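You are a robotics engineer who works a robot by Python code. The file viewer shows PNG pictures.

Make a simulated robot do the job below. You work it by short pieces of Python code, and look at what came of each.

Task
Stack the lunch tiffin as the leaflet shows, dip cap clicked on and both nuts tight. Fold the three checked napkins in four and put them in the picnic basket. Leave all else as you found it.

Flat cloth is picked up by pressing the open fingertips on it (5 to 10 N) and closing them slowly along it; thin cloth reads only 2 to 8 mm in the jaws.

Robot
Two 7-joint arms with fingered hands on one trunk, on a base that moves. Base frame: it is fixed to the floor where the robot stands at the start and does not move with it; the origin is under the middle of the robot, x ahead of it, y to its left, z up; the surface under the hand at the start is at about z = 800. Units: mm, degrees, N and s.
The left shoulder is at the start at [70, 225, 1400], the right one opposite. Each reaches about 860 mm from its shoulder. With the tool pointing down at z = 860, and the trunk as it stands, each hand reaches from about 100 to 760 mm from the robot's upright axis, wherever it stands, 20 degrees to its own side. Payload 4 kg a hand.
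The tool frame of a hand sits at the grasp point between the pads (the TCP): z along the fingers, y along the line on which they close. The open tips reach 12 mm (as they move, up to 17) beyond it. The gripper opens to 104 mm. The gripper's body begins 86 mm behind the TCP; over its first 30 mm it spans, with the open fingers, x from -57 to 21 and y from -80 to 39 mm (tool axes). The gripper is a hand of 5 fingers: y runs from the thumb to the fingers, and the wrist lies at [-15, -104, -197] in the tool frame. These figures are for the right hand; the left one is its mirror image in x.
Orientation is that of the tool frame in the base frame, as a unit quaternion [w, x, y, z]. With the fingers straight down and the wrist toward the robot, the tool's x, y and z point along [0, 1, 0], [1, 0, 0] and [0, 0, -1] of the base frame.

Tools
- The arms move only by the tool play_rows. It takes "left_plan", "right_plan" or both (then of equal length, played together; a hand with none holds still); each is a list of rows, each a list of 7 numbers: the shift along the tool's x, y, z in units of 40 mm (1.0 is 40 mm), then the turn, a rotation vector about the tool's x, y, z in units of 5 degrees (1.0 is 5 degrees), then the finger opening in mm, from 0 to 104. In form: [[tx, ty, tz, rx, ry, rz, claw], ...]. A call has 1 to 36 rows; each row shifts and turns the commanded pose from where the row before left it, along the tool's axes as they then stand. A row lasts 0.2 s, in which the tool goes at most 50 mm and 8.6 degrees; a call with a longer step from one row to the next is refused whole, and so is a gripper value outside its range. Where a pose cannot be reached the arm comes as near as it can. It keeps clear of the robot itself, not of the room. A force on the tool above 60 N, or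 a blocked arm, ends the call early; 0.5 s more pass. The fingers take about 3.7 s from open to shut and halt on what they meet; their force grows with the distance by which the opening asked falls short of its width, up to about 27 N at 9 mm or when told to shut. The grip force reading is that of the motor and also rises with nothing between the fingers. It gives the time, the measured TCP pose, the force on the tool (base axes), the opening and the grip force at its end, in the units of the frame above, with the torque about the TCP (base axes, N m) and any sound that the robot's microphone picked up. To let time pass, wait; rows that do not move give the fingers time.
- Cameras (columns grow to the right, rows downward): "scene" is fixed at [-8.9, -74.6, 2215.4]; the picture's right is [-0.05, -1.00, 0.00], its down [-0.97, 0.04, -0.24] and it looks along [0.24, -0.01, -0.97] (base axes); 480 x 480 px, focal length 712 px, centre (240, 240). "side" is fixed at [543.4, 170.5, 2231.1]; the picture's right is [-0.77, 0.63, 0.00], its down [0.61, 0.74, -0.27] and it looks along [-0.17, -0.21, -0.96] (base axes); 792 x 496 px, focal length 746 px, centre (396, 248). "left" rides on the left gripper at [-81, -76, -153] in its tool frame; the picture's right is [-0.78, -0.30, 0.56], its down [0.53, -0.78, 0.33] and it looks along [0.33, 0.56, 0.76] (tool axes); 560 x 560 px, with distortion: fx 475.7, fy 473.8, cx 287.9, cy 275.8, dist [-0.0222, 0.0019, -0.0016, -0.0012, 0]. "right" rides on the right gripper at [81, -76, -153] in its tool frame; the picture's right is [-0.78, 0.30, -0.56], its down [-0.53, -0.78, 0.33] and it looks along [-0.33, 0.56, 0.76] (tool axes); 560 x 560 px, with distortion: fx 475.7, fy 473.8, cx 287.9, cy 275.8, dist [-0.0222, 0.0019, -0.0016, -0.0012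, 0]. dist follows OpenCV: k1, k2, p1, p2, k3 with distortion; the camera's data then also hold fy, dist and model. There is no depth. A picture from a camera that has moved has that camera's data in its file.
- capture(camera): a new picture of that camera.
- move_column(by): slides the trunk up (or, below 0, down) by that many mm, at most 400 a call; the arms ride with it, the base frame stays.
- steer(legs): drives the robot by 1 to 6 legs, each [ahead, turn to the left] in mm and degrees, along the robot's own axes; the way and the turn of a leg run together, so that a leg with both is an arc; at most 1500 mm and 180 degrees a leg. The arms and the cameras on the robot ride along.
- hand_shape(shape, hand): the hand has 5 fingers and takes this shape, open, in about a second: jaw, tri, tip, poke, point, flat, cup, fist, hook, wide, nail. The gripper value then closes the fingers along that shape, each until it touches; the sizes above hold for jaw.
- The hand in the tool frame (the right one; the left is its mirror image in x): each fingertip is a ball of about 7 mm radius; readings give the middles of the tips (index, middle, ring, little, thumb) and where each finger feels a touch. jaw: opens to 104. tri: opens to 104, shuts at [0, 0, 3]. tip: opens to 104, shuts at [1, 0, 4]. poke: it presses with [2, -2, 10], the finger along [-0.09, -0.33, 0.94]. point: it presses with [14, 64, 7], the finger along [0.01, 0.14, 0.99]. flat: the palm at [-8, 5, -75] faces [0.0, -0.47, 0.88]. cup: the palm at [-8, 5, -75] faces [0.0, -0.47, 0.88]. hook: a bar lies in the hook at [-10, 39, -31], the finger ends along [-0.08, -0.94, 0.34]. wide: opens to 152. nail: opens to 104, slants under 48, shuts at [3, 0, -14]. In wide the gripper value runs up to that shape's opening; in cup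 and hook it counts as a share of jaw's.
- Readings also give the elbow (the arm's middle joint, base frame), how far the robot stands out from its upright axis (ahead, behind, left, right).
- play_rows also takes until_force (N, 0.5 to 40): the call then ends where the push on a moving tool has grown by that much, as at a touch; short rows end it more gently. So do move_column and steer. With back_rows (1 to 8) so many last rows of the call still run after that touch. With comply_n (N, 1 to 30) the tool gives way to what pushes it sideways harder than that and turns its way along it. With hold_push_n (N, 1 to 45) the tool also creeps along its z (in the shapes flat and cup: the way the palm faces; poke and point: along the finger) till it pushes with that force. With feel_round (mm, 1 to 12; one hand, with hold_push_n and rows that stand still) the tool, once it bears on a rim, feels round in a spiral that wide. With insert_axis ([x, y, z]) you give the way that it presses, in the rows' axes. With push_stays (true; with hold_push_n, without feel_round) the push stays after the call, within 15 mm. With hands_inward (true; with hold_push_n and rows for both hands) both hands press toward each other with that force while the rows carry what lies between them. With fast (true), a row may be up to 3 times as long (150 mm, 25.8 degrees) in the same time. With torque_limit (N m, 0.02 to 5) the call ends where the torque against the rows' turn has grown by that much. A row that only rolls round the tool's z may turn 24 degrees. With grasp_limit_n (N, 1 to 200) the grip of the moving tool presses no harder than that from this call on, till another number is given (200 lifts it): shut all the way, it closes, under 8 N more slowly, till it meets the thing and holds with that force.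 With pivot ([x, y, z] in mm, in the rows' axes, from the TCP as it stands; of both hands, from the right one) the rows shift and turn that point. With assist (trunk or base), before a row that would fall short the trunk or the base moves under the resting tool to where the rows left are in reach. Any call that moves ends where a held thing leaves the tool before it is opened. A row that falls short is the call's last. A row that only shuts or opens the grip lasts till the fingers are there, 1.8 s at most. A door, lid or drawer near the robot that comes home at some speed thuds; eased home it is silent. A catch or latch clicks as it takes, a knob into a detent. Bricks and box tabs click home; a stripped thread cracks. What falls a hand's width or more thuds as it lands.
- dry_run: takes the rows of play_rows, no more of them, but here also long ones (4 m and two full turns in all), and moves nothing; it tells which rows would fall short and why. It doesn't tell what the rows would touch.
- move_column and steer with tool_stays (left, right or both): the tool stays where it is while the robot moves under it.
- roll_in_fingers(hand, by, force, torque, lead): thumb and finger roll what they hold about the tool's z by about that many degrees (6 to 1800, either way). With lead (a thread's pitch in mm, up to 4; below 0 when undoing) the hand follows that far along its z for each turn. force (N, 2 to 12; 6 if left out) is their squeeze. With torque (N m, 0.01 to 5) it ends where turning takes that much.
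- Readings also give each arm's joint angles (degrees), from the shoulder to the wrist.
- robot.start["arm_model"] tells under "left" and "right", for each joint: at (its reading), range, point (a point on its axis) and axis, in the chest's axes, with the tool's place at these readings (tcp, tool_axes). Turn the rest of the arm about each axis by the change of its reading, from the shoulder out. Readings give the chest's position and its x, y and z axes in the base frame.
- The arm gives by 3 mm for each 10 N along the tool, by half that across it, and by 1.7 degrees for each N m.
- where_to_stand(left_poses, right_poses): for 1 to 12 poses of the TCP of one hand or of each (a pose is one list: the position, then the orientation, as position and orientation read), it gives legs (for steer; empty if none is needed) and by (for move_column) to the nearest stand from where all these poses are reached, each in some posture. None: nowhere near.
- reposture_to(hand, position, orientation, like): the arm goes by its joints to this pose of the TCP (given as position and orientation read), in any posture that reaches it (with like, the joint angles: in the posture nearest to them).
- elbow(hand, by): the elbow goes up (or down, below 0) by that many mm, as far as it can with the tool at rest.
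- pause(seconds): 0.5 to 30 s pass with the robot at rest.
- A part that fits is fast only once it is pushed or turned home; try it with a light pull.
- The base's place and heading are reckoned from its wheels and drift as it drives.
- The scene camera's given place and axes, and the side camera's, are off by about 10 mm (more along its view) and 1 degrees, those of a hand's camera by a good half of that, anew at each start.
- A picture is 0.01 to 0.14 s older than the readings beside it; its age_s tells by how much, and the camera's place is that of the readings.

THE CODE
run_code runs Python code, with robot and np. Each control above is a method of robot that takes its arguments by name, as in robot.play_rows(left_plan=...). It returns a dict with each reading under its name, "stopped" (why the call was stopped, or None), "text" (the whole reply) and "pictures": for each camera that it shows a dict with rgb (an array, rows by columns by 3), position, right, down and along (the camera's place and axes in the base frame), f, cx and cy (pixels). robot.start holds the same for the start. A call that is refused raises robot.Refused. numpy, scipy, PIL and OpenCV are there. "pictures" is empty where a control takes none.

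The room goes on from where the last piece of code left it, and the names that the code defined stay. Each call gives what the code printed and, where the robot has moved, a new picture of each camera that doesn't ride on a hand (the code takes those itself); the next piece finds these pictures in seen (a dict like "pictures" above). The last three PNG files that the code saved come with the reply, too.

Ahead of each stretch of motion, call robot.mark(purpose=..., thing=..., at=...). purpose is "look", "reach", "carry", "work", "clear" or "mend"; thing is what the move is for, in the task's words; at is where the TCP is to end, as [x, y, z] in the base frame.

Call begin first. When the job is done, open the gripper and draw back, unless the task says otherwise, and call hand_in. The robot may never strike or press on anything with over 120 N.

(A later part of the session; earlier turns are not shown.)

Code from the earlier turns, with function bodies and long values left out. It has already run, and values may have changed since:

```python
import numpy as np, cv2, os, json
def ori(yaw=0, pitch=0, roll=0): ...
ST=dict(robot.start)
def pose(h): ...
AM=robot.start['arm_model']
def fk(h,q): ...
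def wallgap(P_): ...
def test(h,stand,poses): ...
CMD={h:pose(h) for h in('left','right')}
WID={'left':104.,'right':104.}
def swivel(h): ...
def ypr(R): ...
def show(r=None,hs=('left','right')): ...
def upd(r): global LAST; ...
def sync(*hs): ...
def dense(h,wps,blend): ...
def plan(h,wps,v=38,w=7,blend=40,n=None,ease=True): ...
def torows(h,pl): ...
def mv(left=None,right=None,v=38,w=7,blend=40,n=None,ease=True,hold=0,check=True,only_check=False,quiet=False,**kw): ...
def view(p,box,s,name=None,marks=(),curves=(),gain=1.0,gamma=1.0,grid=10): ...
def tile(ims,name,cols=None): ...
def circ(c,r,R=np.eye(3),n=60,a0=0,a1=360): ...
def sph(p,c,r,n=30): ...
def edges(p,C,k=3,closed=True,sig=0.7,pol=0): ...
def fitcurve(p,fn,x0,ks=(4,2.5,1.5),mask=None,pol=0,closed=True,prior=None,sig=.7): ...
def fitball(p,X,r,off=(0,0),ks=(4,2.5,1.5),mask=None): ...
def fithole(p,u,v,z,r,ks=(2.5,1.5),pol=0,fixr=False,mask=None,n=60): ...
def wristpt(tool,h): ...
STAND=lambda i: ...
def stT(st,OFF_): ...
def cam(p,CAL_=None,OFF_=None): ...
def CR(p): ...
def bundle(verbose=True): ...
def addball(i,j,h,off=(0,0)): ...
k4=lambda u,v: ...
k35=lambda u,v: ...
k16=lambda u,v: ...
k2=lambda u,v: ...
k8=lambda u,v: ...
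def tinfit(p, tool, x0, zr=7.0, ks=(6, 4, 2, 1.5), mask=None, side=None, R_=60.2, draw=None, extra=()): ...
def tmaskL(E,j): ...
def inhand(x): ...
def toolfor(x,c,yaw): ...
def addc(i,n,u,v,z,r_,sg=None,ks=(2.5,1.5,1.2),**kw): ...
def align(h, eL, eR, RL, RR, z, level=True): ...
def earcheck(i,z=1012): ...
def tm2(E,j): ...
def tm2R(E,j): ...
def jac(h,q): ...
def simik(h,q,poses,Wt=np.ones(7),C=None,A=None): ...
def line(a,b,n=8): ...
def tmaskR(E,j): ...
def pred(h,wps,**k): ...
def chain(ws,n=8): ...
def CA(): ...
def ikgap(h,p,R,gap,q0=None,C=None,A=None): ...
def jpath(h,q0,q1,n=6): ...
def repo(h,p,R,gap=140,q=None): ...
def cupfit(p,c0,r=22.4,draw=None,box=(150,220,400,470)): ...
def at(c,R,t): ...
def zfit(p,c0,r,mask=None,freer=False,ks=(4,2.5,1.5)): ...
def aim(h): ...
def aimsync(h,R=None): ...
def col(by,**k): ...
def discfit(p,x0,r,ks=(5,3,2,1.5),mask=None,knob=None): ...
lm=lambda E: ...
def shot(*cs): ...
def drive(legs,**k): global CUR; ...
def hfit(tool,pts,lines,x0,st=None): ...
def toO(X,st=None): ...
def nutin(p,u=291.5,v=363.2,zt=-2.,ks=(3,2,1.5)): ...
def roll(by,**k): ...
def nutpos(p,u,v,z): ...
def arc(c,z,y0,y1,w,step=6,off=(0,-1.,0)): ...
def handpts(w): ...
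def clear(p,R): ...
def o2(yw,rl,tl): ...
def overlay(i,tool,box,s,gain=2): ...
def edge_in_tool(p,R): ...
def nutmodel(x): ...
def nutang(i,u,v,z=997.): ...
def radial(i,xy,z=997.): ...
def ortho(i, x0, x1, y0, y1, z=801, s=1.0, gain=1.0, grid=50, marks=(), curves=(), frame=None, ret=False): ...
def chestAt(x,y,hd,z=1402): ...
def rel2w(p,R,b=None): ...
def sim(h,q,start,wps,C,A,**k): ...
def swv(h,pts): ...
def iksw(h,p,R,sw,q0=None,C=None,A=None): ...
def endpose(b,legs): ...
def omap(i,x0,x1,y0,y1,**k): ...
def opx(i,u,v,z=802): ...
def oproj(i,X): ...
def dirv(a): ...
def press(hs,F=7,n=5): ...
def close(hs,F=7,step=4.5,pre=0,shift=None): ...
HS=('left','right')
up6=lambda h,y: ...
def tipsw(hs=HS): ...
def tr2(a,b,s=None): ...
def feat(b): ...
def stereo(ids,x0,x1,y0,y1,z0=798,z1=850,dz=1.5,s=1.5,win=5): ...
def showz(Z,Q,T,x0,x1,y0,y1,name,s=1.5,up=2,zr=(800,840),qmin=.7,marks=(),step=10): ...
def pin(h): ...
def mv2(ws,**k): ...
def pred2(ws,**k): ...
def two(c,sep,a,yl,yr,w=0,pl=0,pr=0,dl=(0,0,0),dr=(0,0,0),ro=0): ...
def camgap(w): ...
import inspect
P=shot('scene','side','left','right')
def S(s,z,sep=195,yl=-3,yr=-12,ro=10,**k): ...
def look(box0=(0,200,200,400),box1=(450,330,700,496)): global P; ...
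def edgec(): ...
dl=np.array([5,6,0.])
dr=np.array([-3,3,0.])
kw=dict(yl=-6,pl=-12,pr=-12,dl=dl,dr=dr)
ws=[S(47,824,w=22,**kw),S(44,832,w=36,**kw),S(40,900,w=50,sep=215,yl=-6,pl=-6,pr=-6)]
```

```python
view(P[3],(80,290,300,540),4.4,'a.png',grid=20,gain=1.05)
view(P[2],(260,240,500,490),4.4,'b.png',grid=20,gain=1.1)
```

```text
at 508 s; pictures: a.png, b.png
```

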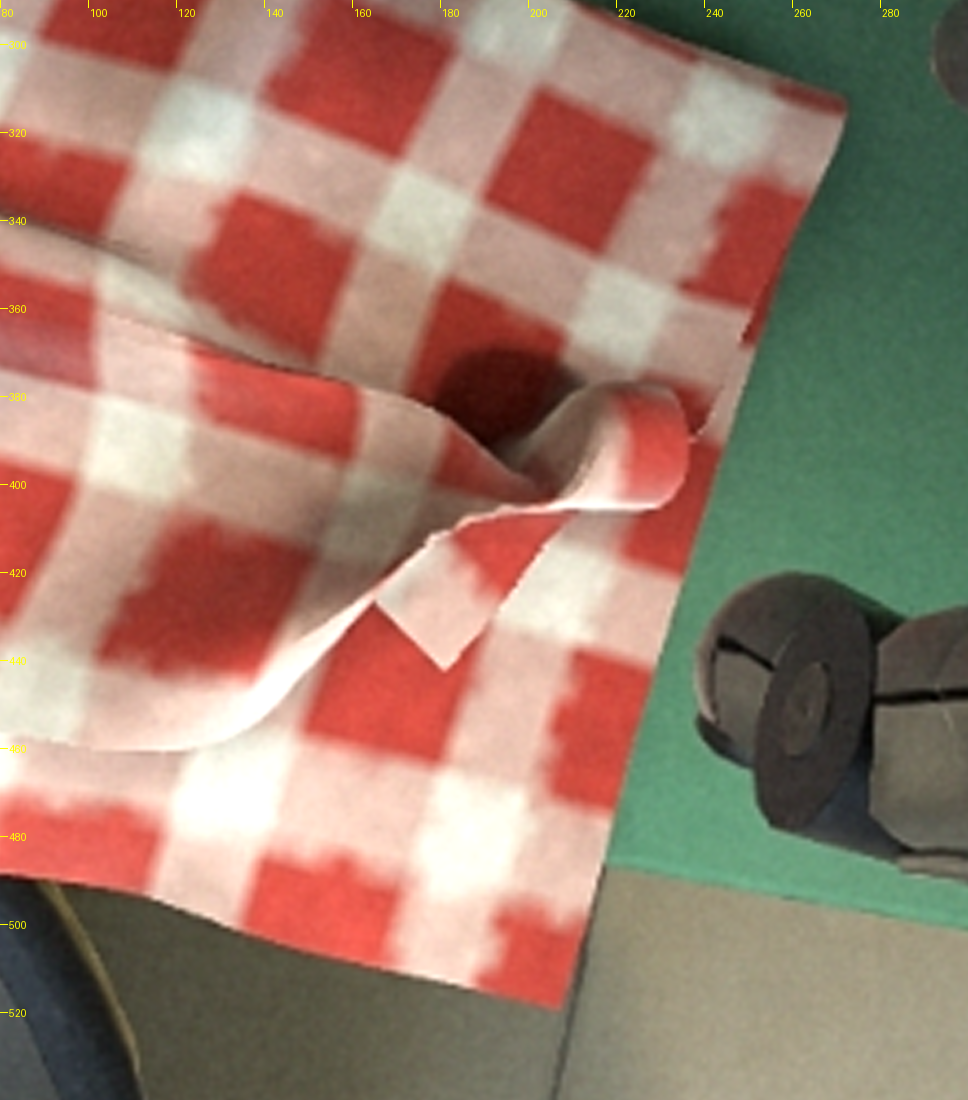

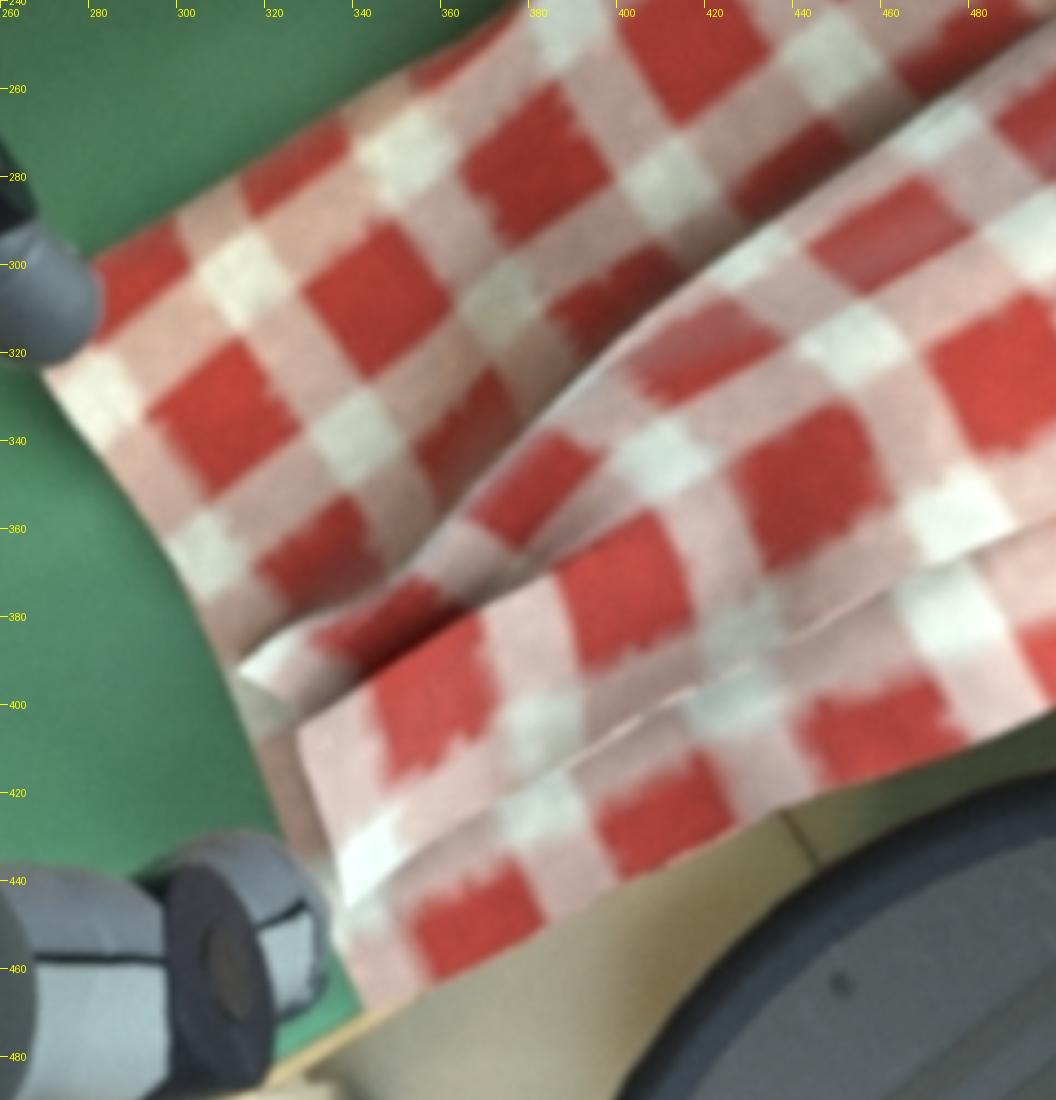

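```python
for uv in((181,442),(165,427),(190,420),(207,519),(272,313)): print('R',uv,opx(P[3],*uv,805).round(1))
for uv in((338,446),(343,470),(328,406),(360,420)): print('L',uv,opx(P[2],*uv,805).round(1))
for h in HS: print(h,np.round(ST[h+'_fingertips'],1)[[0,4]])
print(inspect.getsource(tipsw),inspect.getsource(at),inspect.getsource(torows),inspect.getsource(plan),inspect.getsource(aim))
```

```text
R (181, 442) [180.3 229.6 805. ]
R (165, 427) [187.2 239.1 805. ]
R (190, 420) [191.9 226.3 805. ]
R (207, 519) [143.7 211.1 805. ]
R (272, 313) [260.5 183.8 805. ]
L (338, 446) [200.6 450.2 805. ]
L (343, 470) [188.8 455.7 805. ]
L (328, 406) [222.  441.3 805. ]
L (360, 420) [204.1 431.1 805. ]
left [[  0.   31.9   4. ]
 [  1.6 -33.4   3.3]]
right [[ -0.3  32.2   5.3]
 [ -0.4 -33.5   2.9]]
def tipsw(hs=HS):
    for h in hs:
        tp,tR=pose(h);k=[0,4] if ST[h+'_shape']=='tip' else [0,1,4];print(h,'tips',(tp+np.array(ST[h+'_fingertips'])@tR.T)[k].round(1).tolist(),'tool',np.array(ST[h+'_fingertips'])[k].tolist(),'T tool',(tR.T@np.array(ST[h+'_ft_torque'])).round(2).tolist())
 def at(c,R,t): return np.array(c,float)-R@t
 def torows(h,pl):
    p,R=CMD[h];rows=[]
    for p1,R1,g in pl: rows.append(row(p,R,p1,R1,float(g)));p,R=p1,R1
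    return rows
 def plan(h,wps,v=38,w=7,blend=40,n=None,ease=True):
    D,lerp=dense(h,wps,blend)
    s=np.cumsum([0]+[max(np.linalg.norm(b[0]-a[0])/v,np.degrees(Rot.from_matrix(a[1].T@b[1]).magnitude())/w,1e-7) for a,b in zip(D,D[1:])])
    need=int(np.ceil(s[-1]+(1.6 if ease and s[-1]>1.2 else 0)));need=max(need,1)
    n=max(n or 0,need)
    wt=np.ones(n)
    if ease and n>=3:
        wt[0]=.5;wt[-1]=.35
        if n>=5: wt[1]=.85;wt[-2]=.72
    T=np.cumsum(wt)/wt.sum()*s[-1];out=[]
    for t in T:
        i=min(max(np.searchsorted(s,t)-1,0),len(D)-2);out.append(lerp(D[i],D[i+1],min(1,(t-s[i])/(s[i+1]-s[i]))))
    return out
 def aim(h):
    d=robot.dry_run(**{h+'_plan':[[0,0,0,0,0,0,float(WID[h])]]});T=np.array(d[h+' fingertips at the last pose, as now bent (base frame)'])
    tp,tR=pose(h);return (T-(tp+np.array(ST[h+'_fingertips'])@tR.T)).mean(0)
at 508 s; pictures: none, as the robot has not moved
```

```python
IX={h:np.array(ST[h+'_fingertips'][0]) for h in HS}
RL=ori(-13,-6,8);RR=ori(-17,-6,-8)
tl=np.array([208,434,813.5]);tr=np.array([187,230,813.5])
wl=[(at(tl+[0,0,25],RL,IX['left']),RL,50),(at(tl,RL,IX['left']),RL,50)]
wr=[(at(tr+[0,0,25],RR,IX['right']),RR,50),(at(tr,RR,IX['right']),RR,50)]
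print(camgap((wl[-1],wr[-1])))
robot.mark(purpose='reach',thing='red checked napkin',at=[float(x) for x in wr[-1][0]])
r=mv(left=wl,right=wr,v=20,blend=10)
r=press(HS,4,3);tipsw()
P=shot('left','right')
tile([view(P[0],(200,220,500,520),2.6,grid=50),view(P[1],(80,220,380,520),2.6,grid=50)],'a.png')
```

```text
88
stopped: None | t 509.8 | {"left joints allow a turn about the tool's z of": [220.0, -70.0], "right joints allow a turn about the tool's z of": [40.0, -320.0], 'stops so far': 1}
left [177.  441.9 821.8] ypr [-12.8  -6.9   8.1] dcmd [-0.7 -0.1  1.1] F [-1.1, 1.5, 2.4] T [-0.14, 0.04, -0.07] w 48.8 g 0.2 elbow [6.0, 775.0, 1134.0] gap 1179 sw 14 q [-1.8, 22.9, -70.1, 95.5, -20.2, -52.7, 71.5]
right [157.3 239.3 821.7] ypr [-17.1  -5.7  -8.1] dcmd [ 0.7  1.  -0.4] F [0.9, 0.8, 0.9] T [-0.13, 0.27, -0.13] w 48.8 g 0.1 elbow [-171.0, 107.0, 1191.0] gap 495 sw 19 q [-39.0, 20.1, -19.4, 104.3, -24.5, -35.9, 64.4]
base [-61.2, 444.3, -0.0] chest [-60.1, 439.5, 1445.2]
stopped: None | t 510.6 | {'left_mean force': [-0.7, 1.55, 2.5], 'right_mean force': [0.93, 0.44, 0.89], "left joints allow a turn about the tool's z of": [220.0, -70.0], "right joints allow a turn about the tool's z of": [40.0, -320.0], 'stops so far': 1}
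left [177.3 441.2 821.1] ypr [-12.8  -6.9   8.1] dcmd [-0.4 -0.8  0.4] F [-0.9, 1.8, 2.6] T [-0.1, 0.07, -0.1] w 48.8 g 0.1 elbow [6.0, 775.0, 1134.0] gap 1179 sw 14 q [-1.8, 22.8, -70.1, 95.3, -20.3, -52.7, 71.5]
right [157.7 239.  819.5] ypr [-17.1  -5.7  -8.1] dcmd [ 1.1  0.7 -2.6] F [1.0, -0.1, 0.5] T [0.02, 0.23, 0.01] w 48.8 g 0.1 elbow [-171.0, 108.0, 1190.0] gap 496 sw 20 q [-38.9, 20.0, -19.3, 103.8, -24.7, -35.6, 64.5]
base [-61.2, 444.3, -0.0] chest [-59.8, 439.1, 1445.1]
left tips [[207.5, 433.2, 813.4], [145.0, 450.3, 821.6]] tool [[0.0, 31.9, 4.0], [1.6, -33.4, 3.3]] T tool [0.06, -0.1, 0.11]
right tips [[188.1, 230.6, 811.1], [125.4, 248.4, 819.9]] tool [[-0.3, 32.2, 5.3], [-0.4, -33.5, 2.9]] T tool [0.22, -0.05, 0.03]
shots [(297, 'left'), (298, 'right')]
at 511 s; pictures: scene, side, a.png
```

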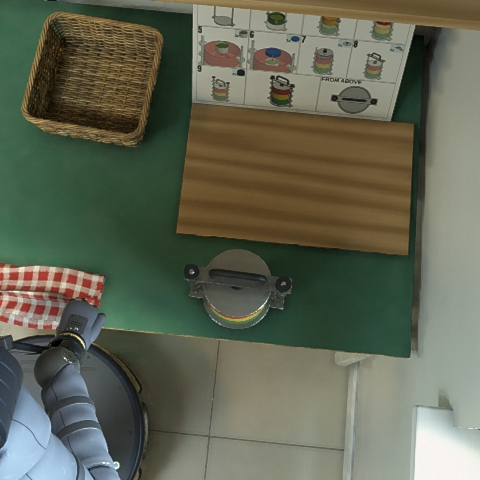

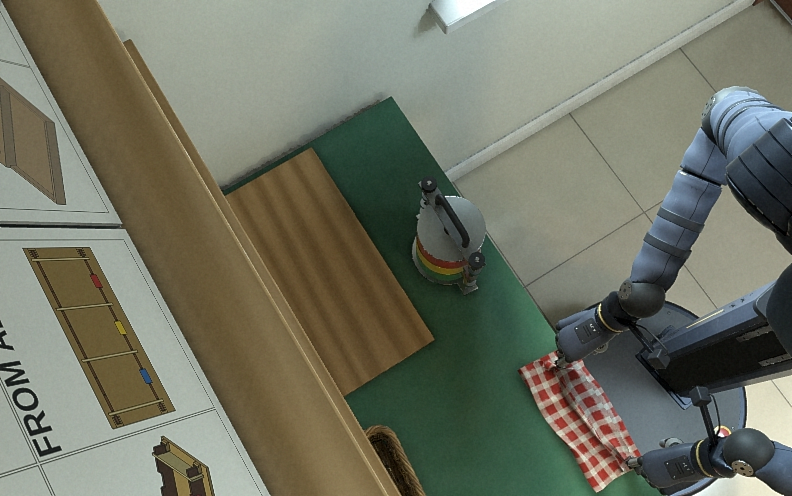

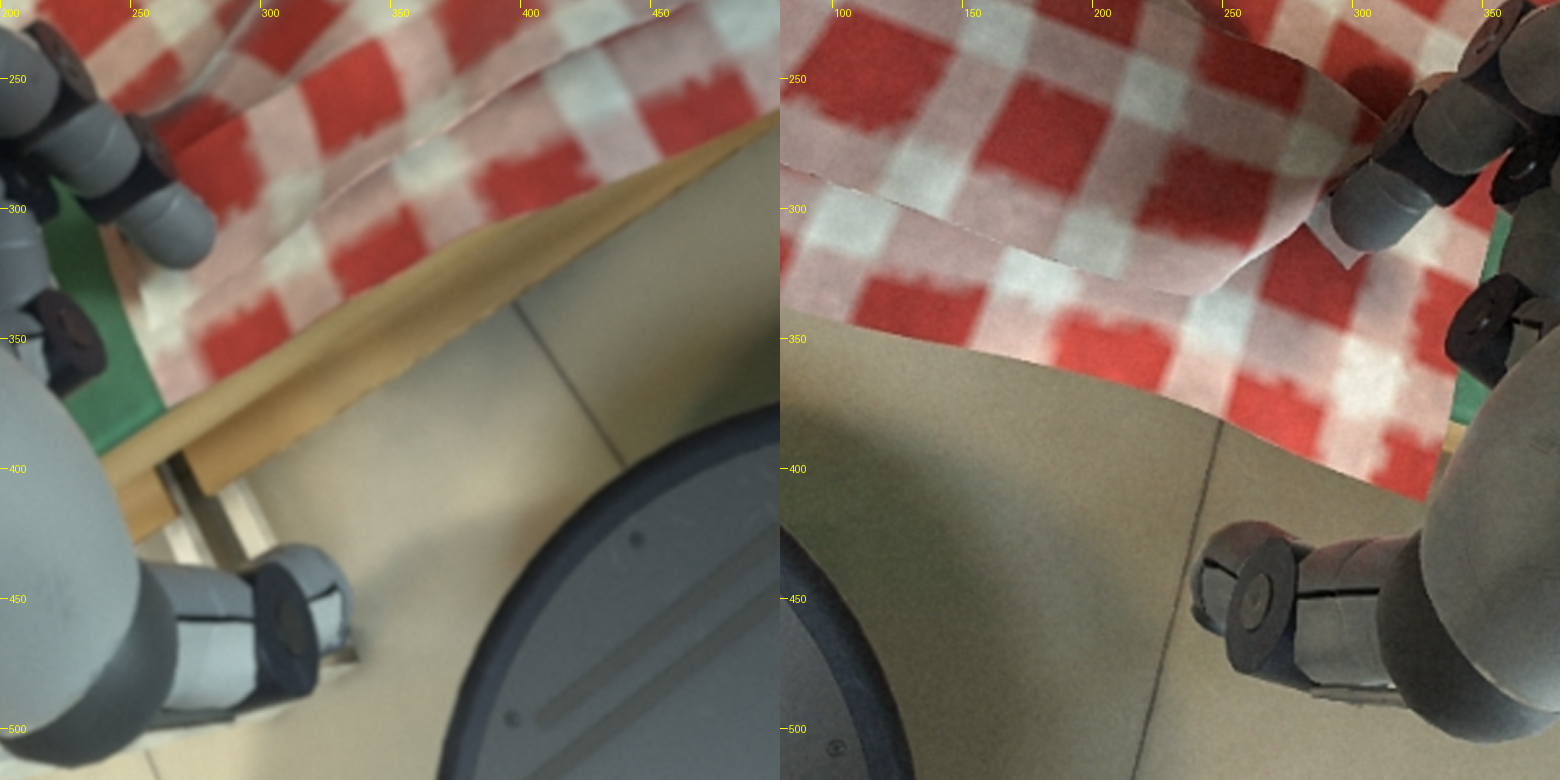

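```python
robot.mark(purpose='work',thing='red checked napkin',at=[146,232,818])
r=press(HS,6,6);tipsw()
print({k:v for k,v in ST.items() if 'touch' in k})
def rel(h,dp,w=None,n=1):
    tp,tR=pose(h);v=tR.T@np.array(dp,float)/n/40
    return [[float(v[0]),float(v[1]),float(v[2]),0,0,0,float(WID[h] if w is None else w)]]*n
r=upd(robot.play_rows(left_plan=rel('left',[-13,3,0],n=5),right_plan=rel('right',[-11.5,-6,0],n=5),hold_push_n=6));show(r);tipsw()
P0=P;P=shot('left','right')
tile([omap(p,130,260,y0,y0+130,z=804,s=4,grid=10) for p,y0 in((P0[0],350),(P0[1],180),(P[0],350),(P[1],180))],'a.png',2)
```

```text
stopped: None | t 512.1 | {'left_mean force': [-0.04, 1.94, 2.99], 'right_mean force': [0.08, -0.54, 3.57], "left joints allow a turn about the tool's z of": [220.0, -70.0], "right joints allow a turn about the tool's z of": [40.0, -320.0], 'stops so far': 1}
left [176.3 441.  817.2] ypr [-12.8  -6.9   8.1] dcmd [-1.4 -1.  -3.5] F [1.6, 1.9, 3.2] T [-0.06, 0.33, -0.09] w 49.0 g 0.1 elbow [6.0, 773.0, 1133.0] gap 1177 sw 14 q [-1.9, 22.4, -70.1, 94.3, -20.6, -52.0, 71.8]
right [158.6 240.2 815.2] ypr [-17.2  -5.1  -8.2] dcmd [ 2.   1.9 -6.9] F [-0.5, -0.9, 7.6] T [-0.06, -0.37, -0.17] w 47.7 g 0.1 elbow [-171.0, 113.0, 1188.0] gap 501 sw 17 q [-38.7, 18.9, -19.0, 102.5, -26.0, -34.3, 64.9]
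base [-61.2, 444.3, -0.0] chest [-60.6, 439.7, 1445.2]
left tips [[206.5, 433.0, 809.5], [144.0, 450.1, 817.7]] tool [[0.0, 31.9, 4.0], [1.6, -33.4, 3.3]] T tool [0.32, -0.13, 0.06]
right tips [[187.9, 231.9, 808.6], [126.4, 249.7, 815.2]] tool [[-0.2, 30.9, 3.9], [-0.4, -33.5, 2.9]] T tool [-0.39, 0.06, 0.11]
{}
stopped: None | t 513.6 | {"left joints allow a turn about the tool's z of": [220.0, -70.0], "right joints allow a turn about the tool's z of": [40.0, -320.0], 'stops so far': 1}
left [163.7 443.7 816.5] ypr [-12.8  -6.8   8.1] dcmd [-14.    1.7  -4.2] F [2.4, -0.1, 4.7] T [0.12, 0.28, -0.13] w 50.7 g 0.0 elbow [-4.0, 776.0, 1134.0] gap 1179 sw 10 q [-3.8, 23.0, -70.1, 95.1, -22.9, -51.8, 72.8]
right [148.8 236.1 815.3] ypr [-16.9  -5.1  -8.4] dcmd [-7.8 -2.2 -6.8] F [5.2, 2.2, 7.3] T [-0.26, -0.01, 0.03] w 52.6 g 0.1 elbow [-178.0, 111.0, 1194.0] gap 498 sw 22 q [-40.4, 19.3, -18.2, 102.8, -26.5, -32.6, 65.4]
base [-61.2, 444.3, -0.0] chest [-60.0, 439.9, 1445.2]
left tips [[192.9, 434.9, 808.8], [131.4, 452.8, 816.9]] tool [[-1.0, 31.2, 4.3], [1.6, -33.4, 3.3]] T tool [0.31, 0.06, 0.08]
right tips [[181.2, 227.4, 809.0], [116.5, 245.5, 815.3]] tool [[0.1, 34.0, 3.4], [-0.4, -33.5, 2.9]] T tool [-0.08, -0.25, -0.02]
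shots [(299, 'left'), (300, 'right')]
at 514 s; pictures: scene, side, a.png
```

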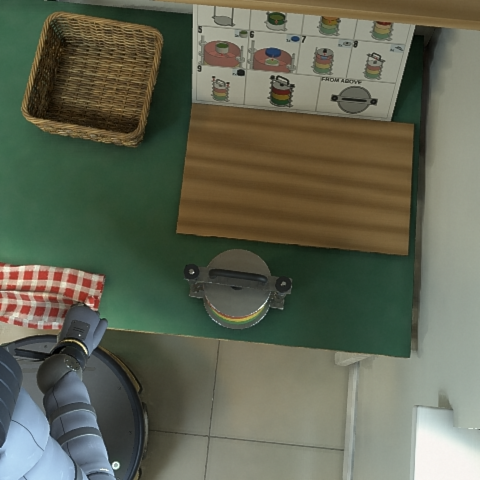

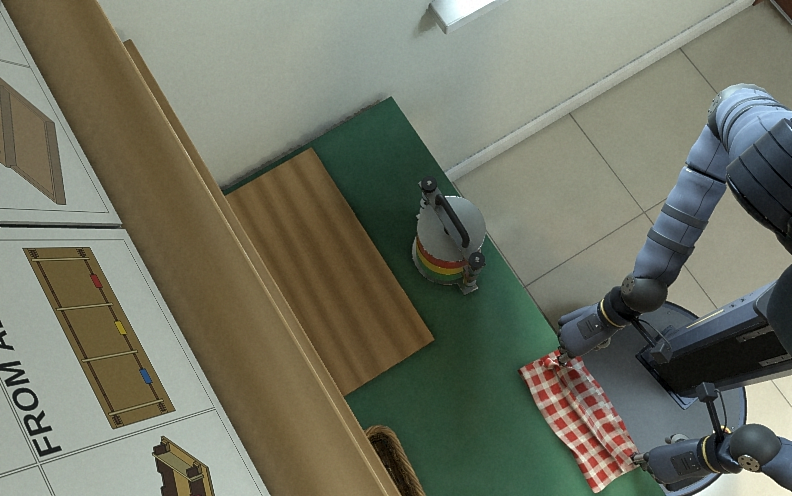

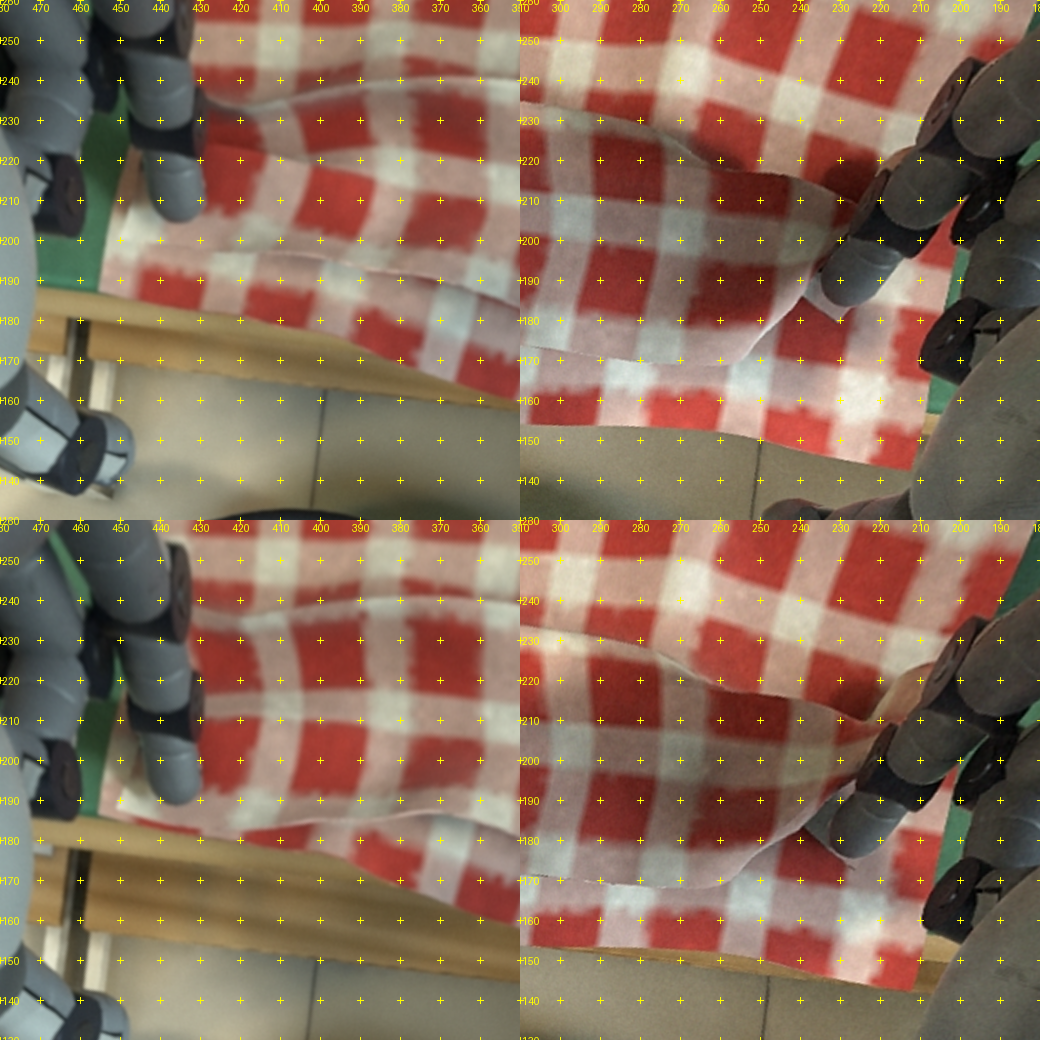

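```python
robot.mark(purpose='work',thing='red checked napkin',at=[131,224,815])
r=upd(robot.play_rows(right_plan=rel('right',[-16,-13,0],n=7),hold_push_n=5));show(r);tipsw()
P=shot('left','right')
tile([omap(p,130,290,y0,y0+160,z=804,s=4,grid=10,curves=edgec()) for p,y0 in((P[0],320),(P[1],160))],'a.png',2)
```

```text
stopped: None | t 515.6 | {"right joints allow a turn about the tool's z of": [40.0, -320.0], 'stops so far': 1}
left [163.  444.5 816.6] ypr [-12.8  -6.9   8.1] dcmd [-14.7   2.5  -4.1] F [0.2, 0.5, 4.4] T [0.07, 0.13, -0.11] w 50.2 g 0.1 elbow [-4.0, 777.0, 1135.1] gap 1180 sw 11 q [-3.7, 23.1, -70.1, 95.2, -22.7, -51.9, 72.7]
right [131.9 223.9 815. ] ypr [-16.8  -5.1  -8.4] dcmd [-24.7 -14.4  -7.1] F [4.1, 3.3, 6.0] T [-0.13, 0.05, 0.07] w 49.6 g 0.1 elbow [-189.0, 105.0, 1205.0] gap 490 sw 46 q [-43.3, 20.3, -16.6, 103.1, -27.0, -30.0, 66.2]
base [-61.2, 444.3, -0.0] chest [-60.4, 440.2, 1445.2]
left tips [[193.1, 436.3, 809.7], [130.7, 453.6, 817.1]] tool [[-0.3, 31.8, 3.2], [1.6, -33.4, 3.3]] T tool [0.16, 0.05, 0.08]
right tips [[161.4, 217.1, 808.3], [99.6, 233.2, 815.0]] tool [[1.0, 30.7, 4.2], [-0.4, -33.5, 2.9]] T tool [0.02, -0.14, -0.06]
shots [(301, 'left'), (302, 'right')]
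at 516 s; pictures: scene, side, a.png
```

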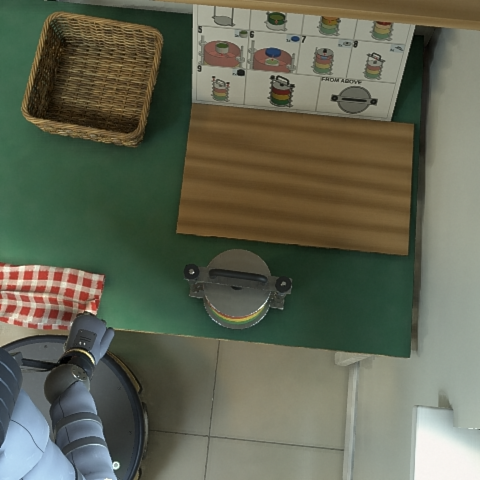

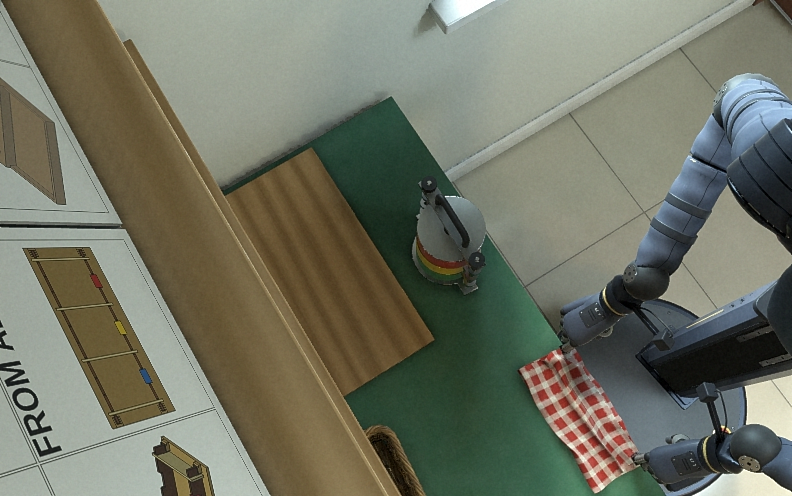

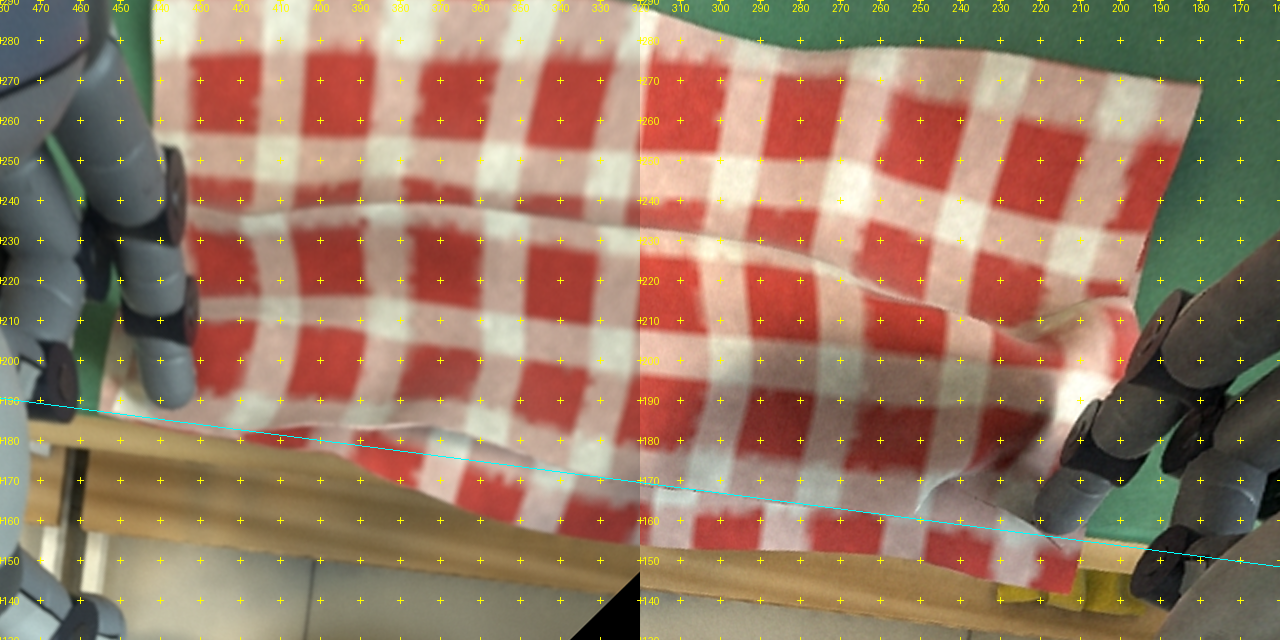

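```python
def ik(h,p,R,sws=(10,30,50),C=None,A=None):
    out=[]
    for sw in sws:
        q,e=iksw(h,np.array(p,float),R,sw,C=C,A=A);lo,hi=np.array(AM[h]['range']).T;m=np.minimum(q-lo,hi-q)
        C0,A0=CA();Cc=C0 if C is None else C;Aa=A0 if A is None else A
        pts=fk(h,q)[2];print('  ',h,'sw',sw,'err',round(float(e),1),'q',q.round(0),'min',int(m.min()),'elbow',(Cc+Aa@np.array(pts[3])).round(0))
print('right end');ik('right',[205,200,812],ori(77,0,0))
print('left end');ik('right',[240,445,812],ori(82,0,0))
P1=shot('scene')
omap(P1,480,860,0,380,z=900,s=2.2,grid=20).save('a.png')
omap(P1,480,860,0,380,z=808,s=2.2,grid=20).save('b.png')
```

```text
right end
   right sw 10 err 0.0 q [ -16.   -2.   24.   88. -139.   83.   69.] min 20 elbow [ -64.  220. 1123.]
   right sw 30 err 0.0 q [ -20.   10.   10.   88. -127.   73.   79.] min 33 elbow [ -82.  152. 1135.]
   right sw 50 err 0.0 q [ -21.   24.   -5.   88. -116.   60.   87.] min 45 elbow [ -78.   83. 1155.]
left end
   right sw 10 err 0.0 q [ -4.   9. -36.  82.  40. -51. -63.] min 32 elbow [   2.  172. 1118.]
   right sw 30 err 0.0 q [  5.  19. -54.  82.  45. -42. -49.] min 41 elbow [  50.  126. 1130.]
   right sw 50 err 0.0 q [ 17.  24. -74.  82.  47. -32. -34.] min 47 elbow [ 107.   98. 1152.]
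shots [(303, 'scene')]
at 516 s; pictures: a.png, b.png
```

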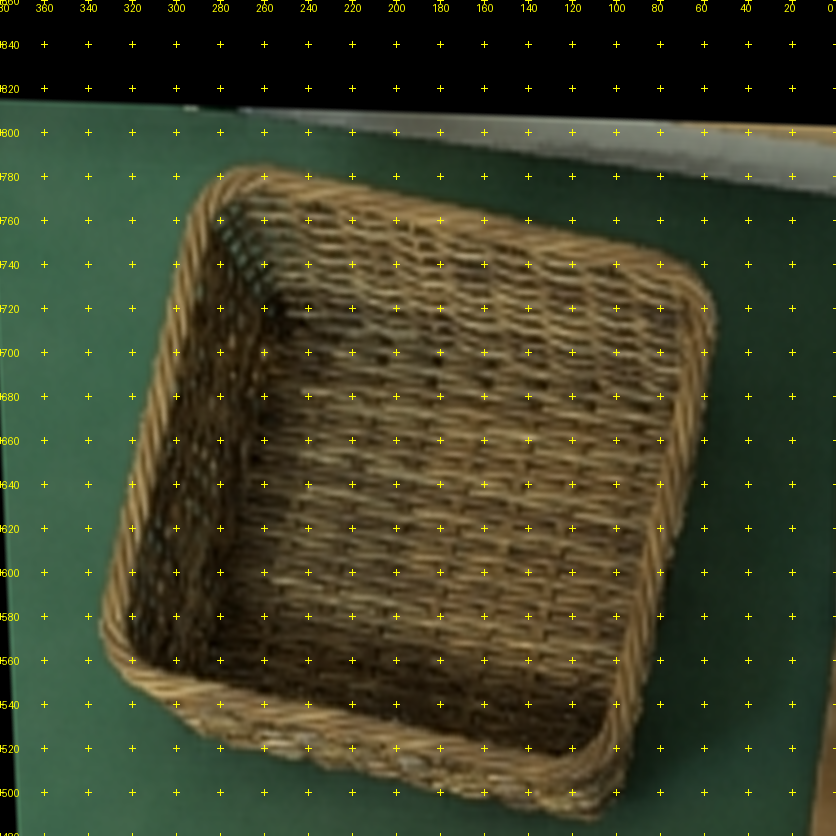

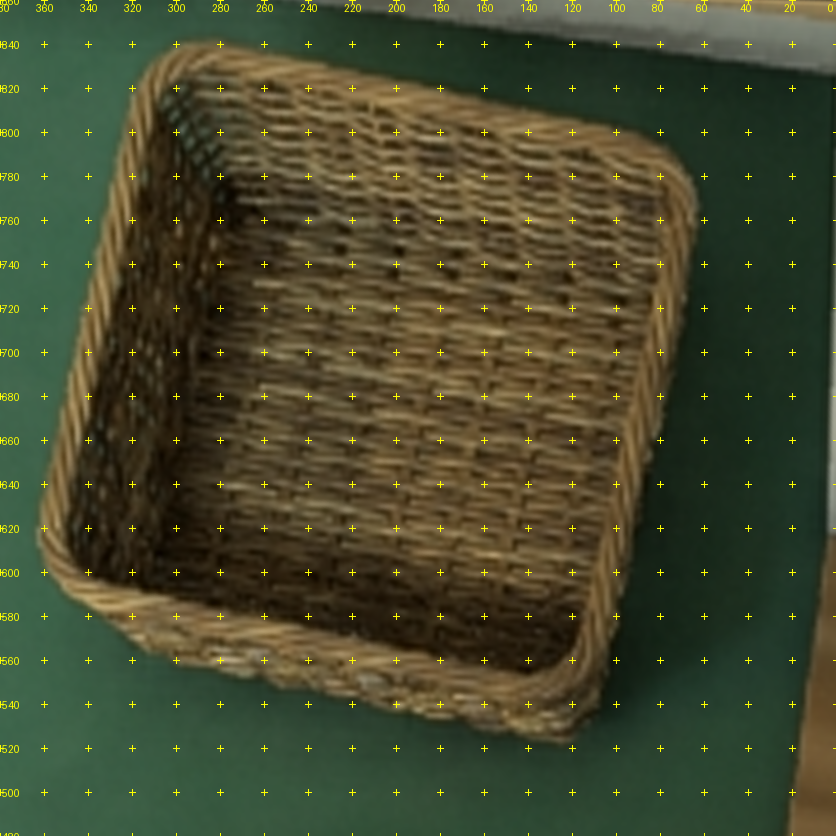

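```python
aimsync('left',RL);aimsync('right',RR)
print([np.round(CMD[h][0],1) for h in HS])
for ro in(20,-20):
    R_=ori(77,0,ro);print(ro,'wrist',(np.array([200,205,812])+R_@[-15,-104,-197]).round(0),'cam',(np.array([200,205,812])+R_@[81,-76,-153]).round(0),'y',R_[:,1].round(2))
```

```text
[array([163.4, 443.5, 816.3]), array([129.7, 222.2, 811.9])]
20 wrist [ 125.  116. 1002.] cam [ 58. 160. 928.] y [0.2 1.  0. ]
-20 wrist [256.  85. 992.] cam [160. 136. 983.] y [0.2 1.  0. ]
at 516 s; pictures: scene, side
```

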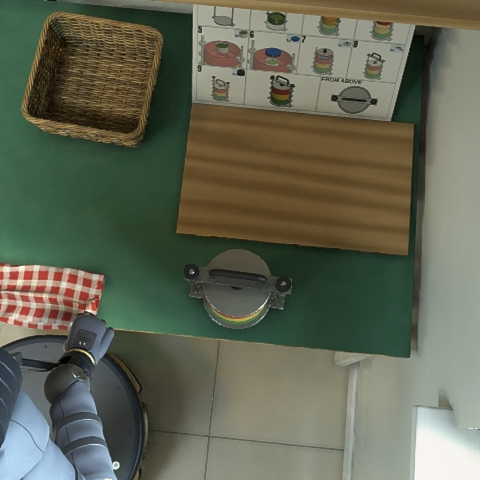

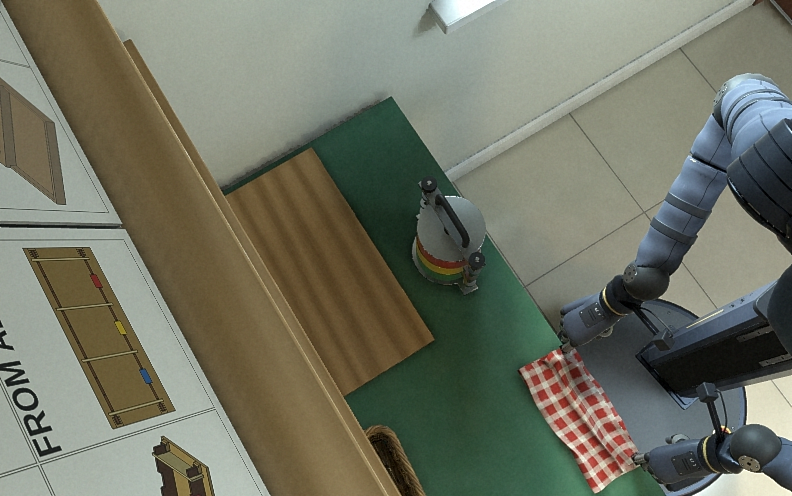

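```python
C,A=CA()
R2=ori(77,0,16)
wr=[(CMD['right'][0]+[0,0,40],RR,50),(np.array([200,208,862.]),R2,50)]
wl=[(CMD['left'][0]+[0,0,50],RL,50),(np.array([400,640,930.]),ori(-7,0,0),50)]
qe,st=sim('right',ST['right_joint angles'],CMD['right'],wr,C,A,blend=25)
qe2,st2=sim('right',qe,st,[(np.array([200,208,812.]),R2,50),(np.array([215,270,900.]),ori(80,-10,16),0),(np.array([235,440,830.]),ori(82,-35,16),0)],C,A)
sim('left',ST['left_joint angles'],CMD['left'],wl,C,A,blend=25)
mv(left=wl,right=wr,blend=25,only_check=True)
```

```text
right margin [ 21.  45.  69.  33. 139.  81. 107.] end q [  8.  64. -78. 105. -10.  -8.  17.] elbow [  39.  -71. 1284.]
right margin [ 73.  32.  52.  30. 152.  42. 155.] end q [ 28.   9. -95.  82.  12. -73.   9.] elbow [ 164.  184. 1154.]
left margin [ 62.  47.  77.  34. 141.  55. 100.] end q [ 18.  45. -57. 103.   9. -52.  57.] elbow [  95.  886. 1215.]
17 rows every row is in reach
left fingertips at the last pose, as now bent (base frame): [[432.0, 637.0, 923.0], [399.0, 649.0, 975.0], [397.0, 666.0, 983.0], [398.0, 678.0, 990.0], [368.0, 646.0, 925.0]]
right fingertips at the last pose, as now bent (base frame): [[207.0, 238.0, 858.0], [193.0, 205.0, 909.0], [206.0, 199.0, 922.0], [215.0, 196.0, 932.0], [193.0, 175.0, 859.0]]
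at 516 s; pictures: scene, side
```

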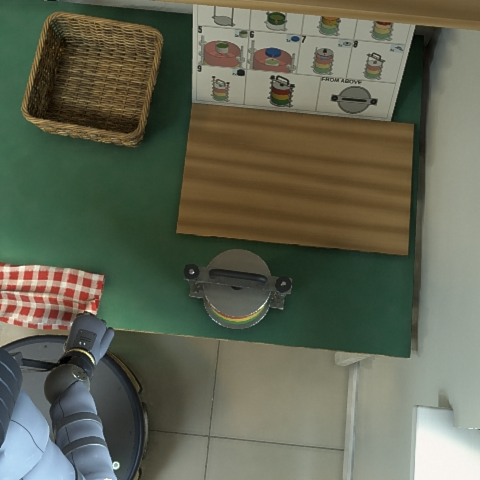

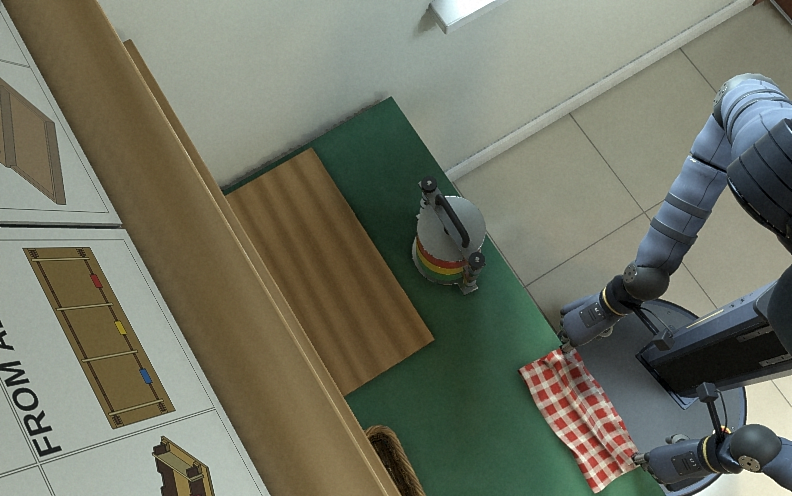

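```python
wl=[(CMD['left'][0]+[0,0,50],RL,50),(np.array([400,615,930.]),ori(-7,0,0),50)]
robot.mark(purpose='reach',thing='red checked napkin',at=[200,208,862])
r=mv(left=wl,right=wr,blend=25)
look((0,220,200,400),(480,320,720,496))
tile([omap(p,110,330,140,480,z=804,s=2.4,grid=20,curves=edgec()) for p in (P[0],P[1],P[3])],'c.png',2)
```

```text
stopped: None | t 519.5 | {"left joints allow a turn about the tool's z of": [50.0, -120.0], "right joints allow a turn about the tool's z of": [90.0, -40.0], 'stops so far': 1}
left [400.8 615.8 927.7] ypr [-6.8 -1.1 -0. ] dcmd [ 0.8  0.8 -2.3] F [-0.3, 0.1, 1.1] T [0.01, -0.01, -0.19] w 50.9 g 0.0 elbow [102.0, 868.0, 1202.0] gap 1283 sw 63 q [18.4, 40.9, -57.2, 102.2, 8.2, -55.3, 55.8]
right [199.3 207.  861.7] ypr [76.8 -0.  15.9] dcmd [-0.7 -1.  -0.3] F [-0.7, -0.3, -3.3] T [0.13, -0.17, 0.06] w 50.2 g 0.0 elbow [37.0, -72.0, 1283.0] gap 344 sw 120 q [7.5, 63.5, -76.8, 104.9, -8.1, -8.1, 15.6]
base [-61.2, 444.3, -0.0] chest [-59.6, 439.3, 1445.4]
shots [(304, 'scene'), (305, 'side'), (306, 'left'), (307, 'right')]
at 519 s; pictures: scene, side, a.png, b.png, c.png
```

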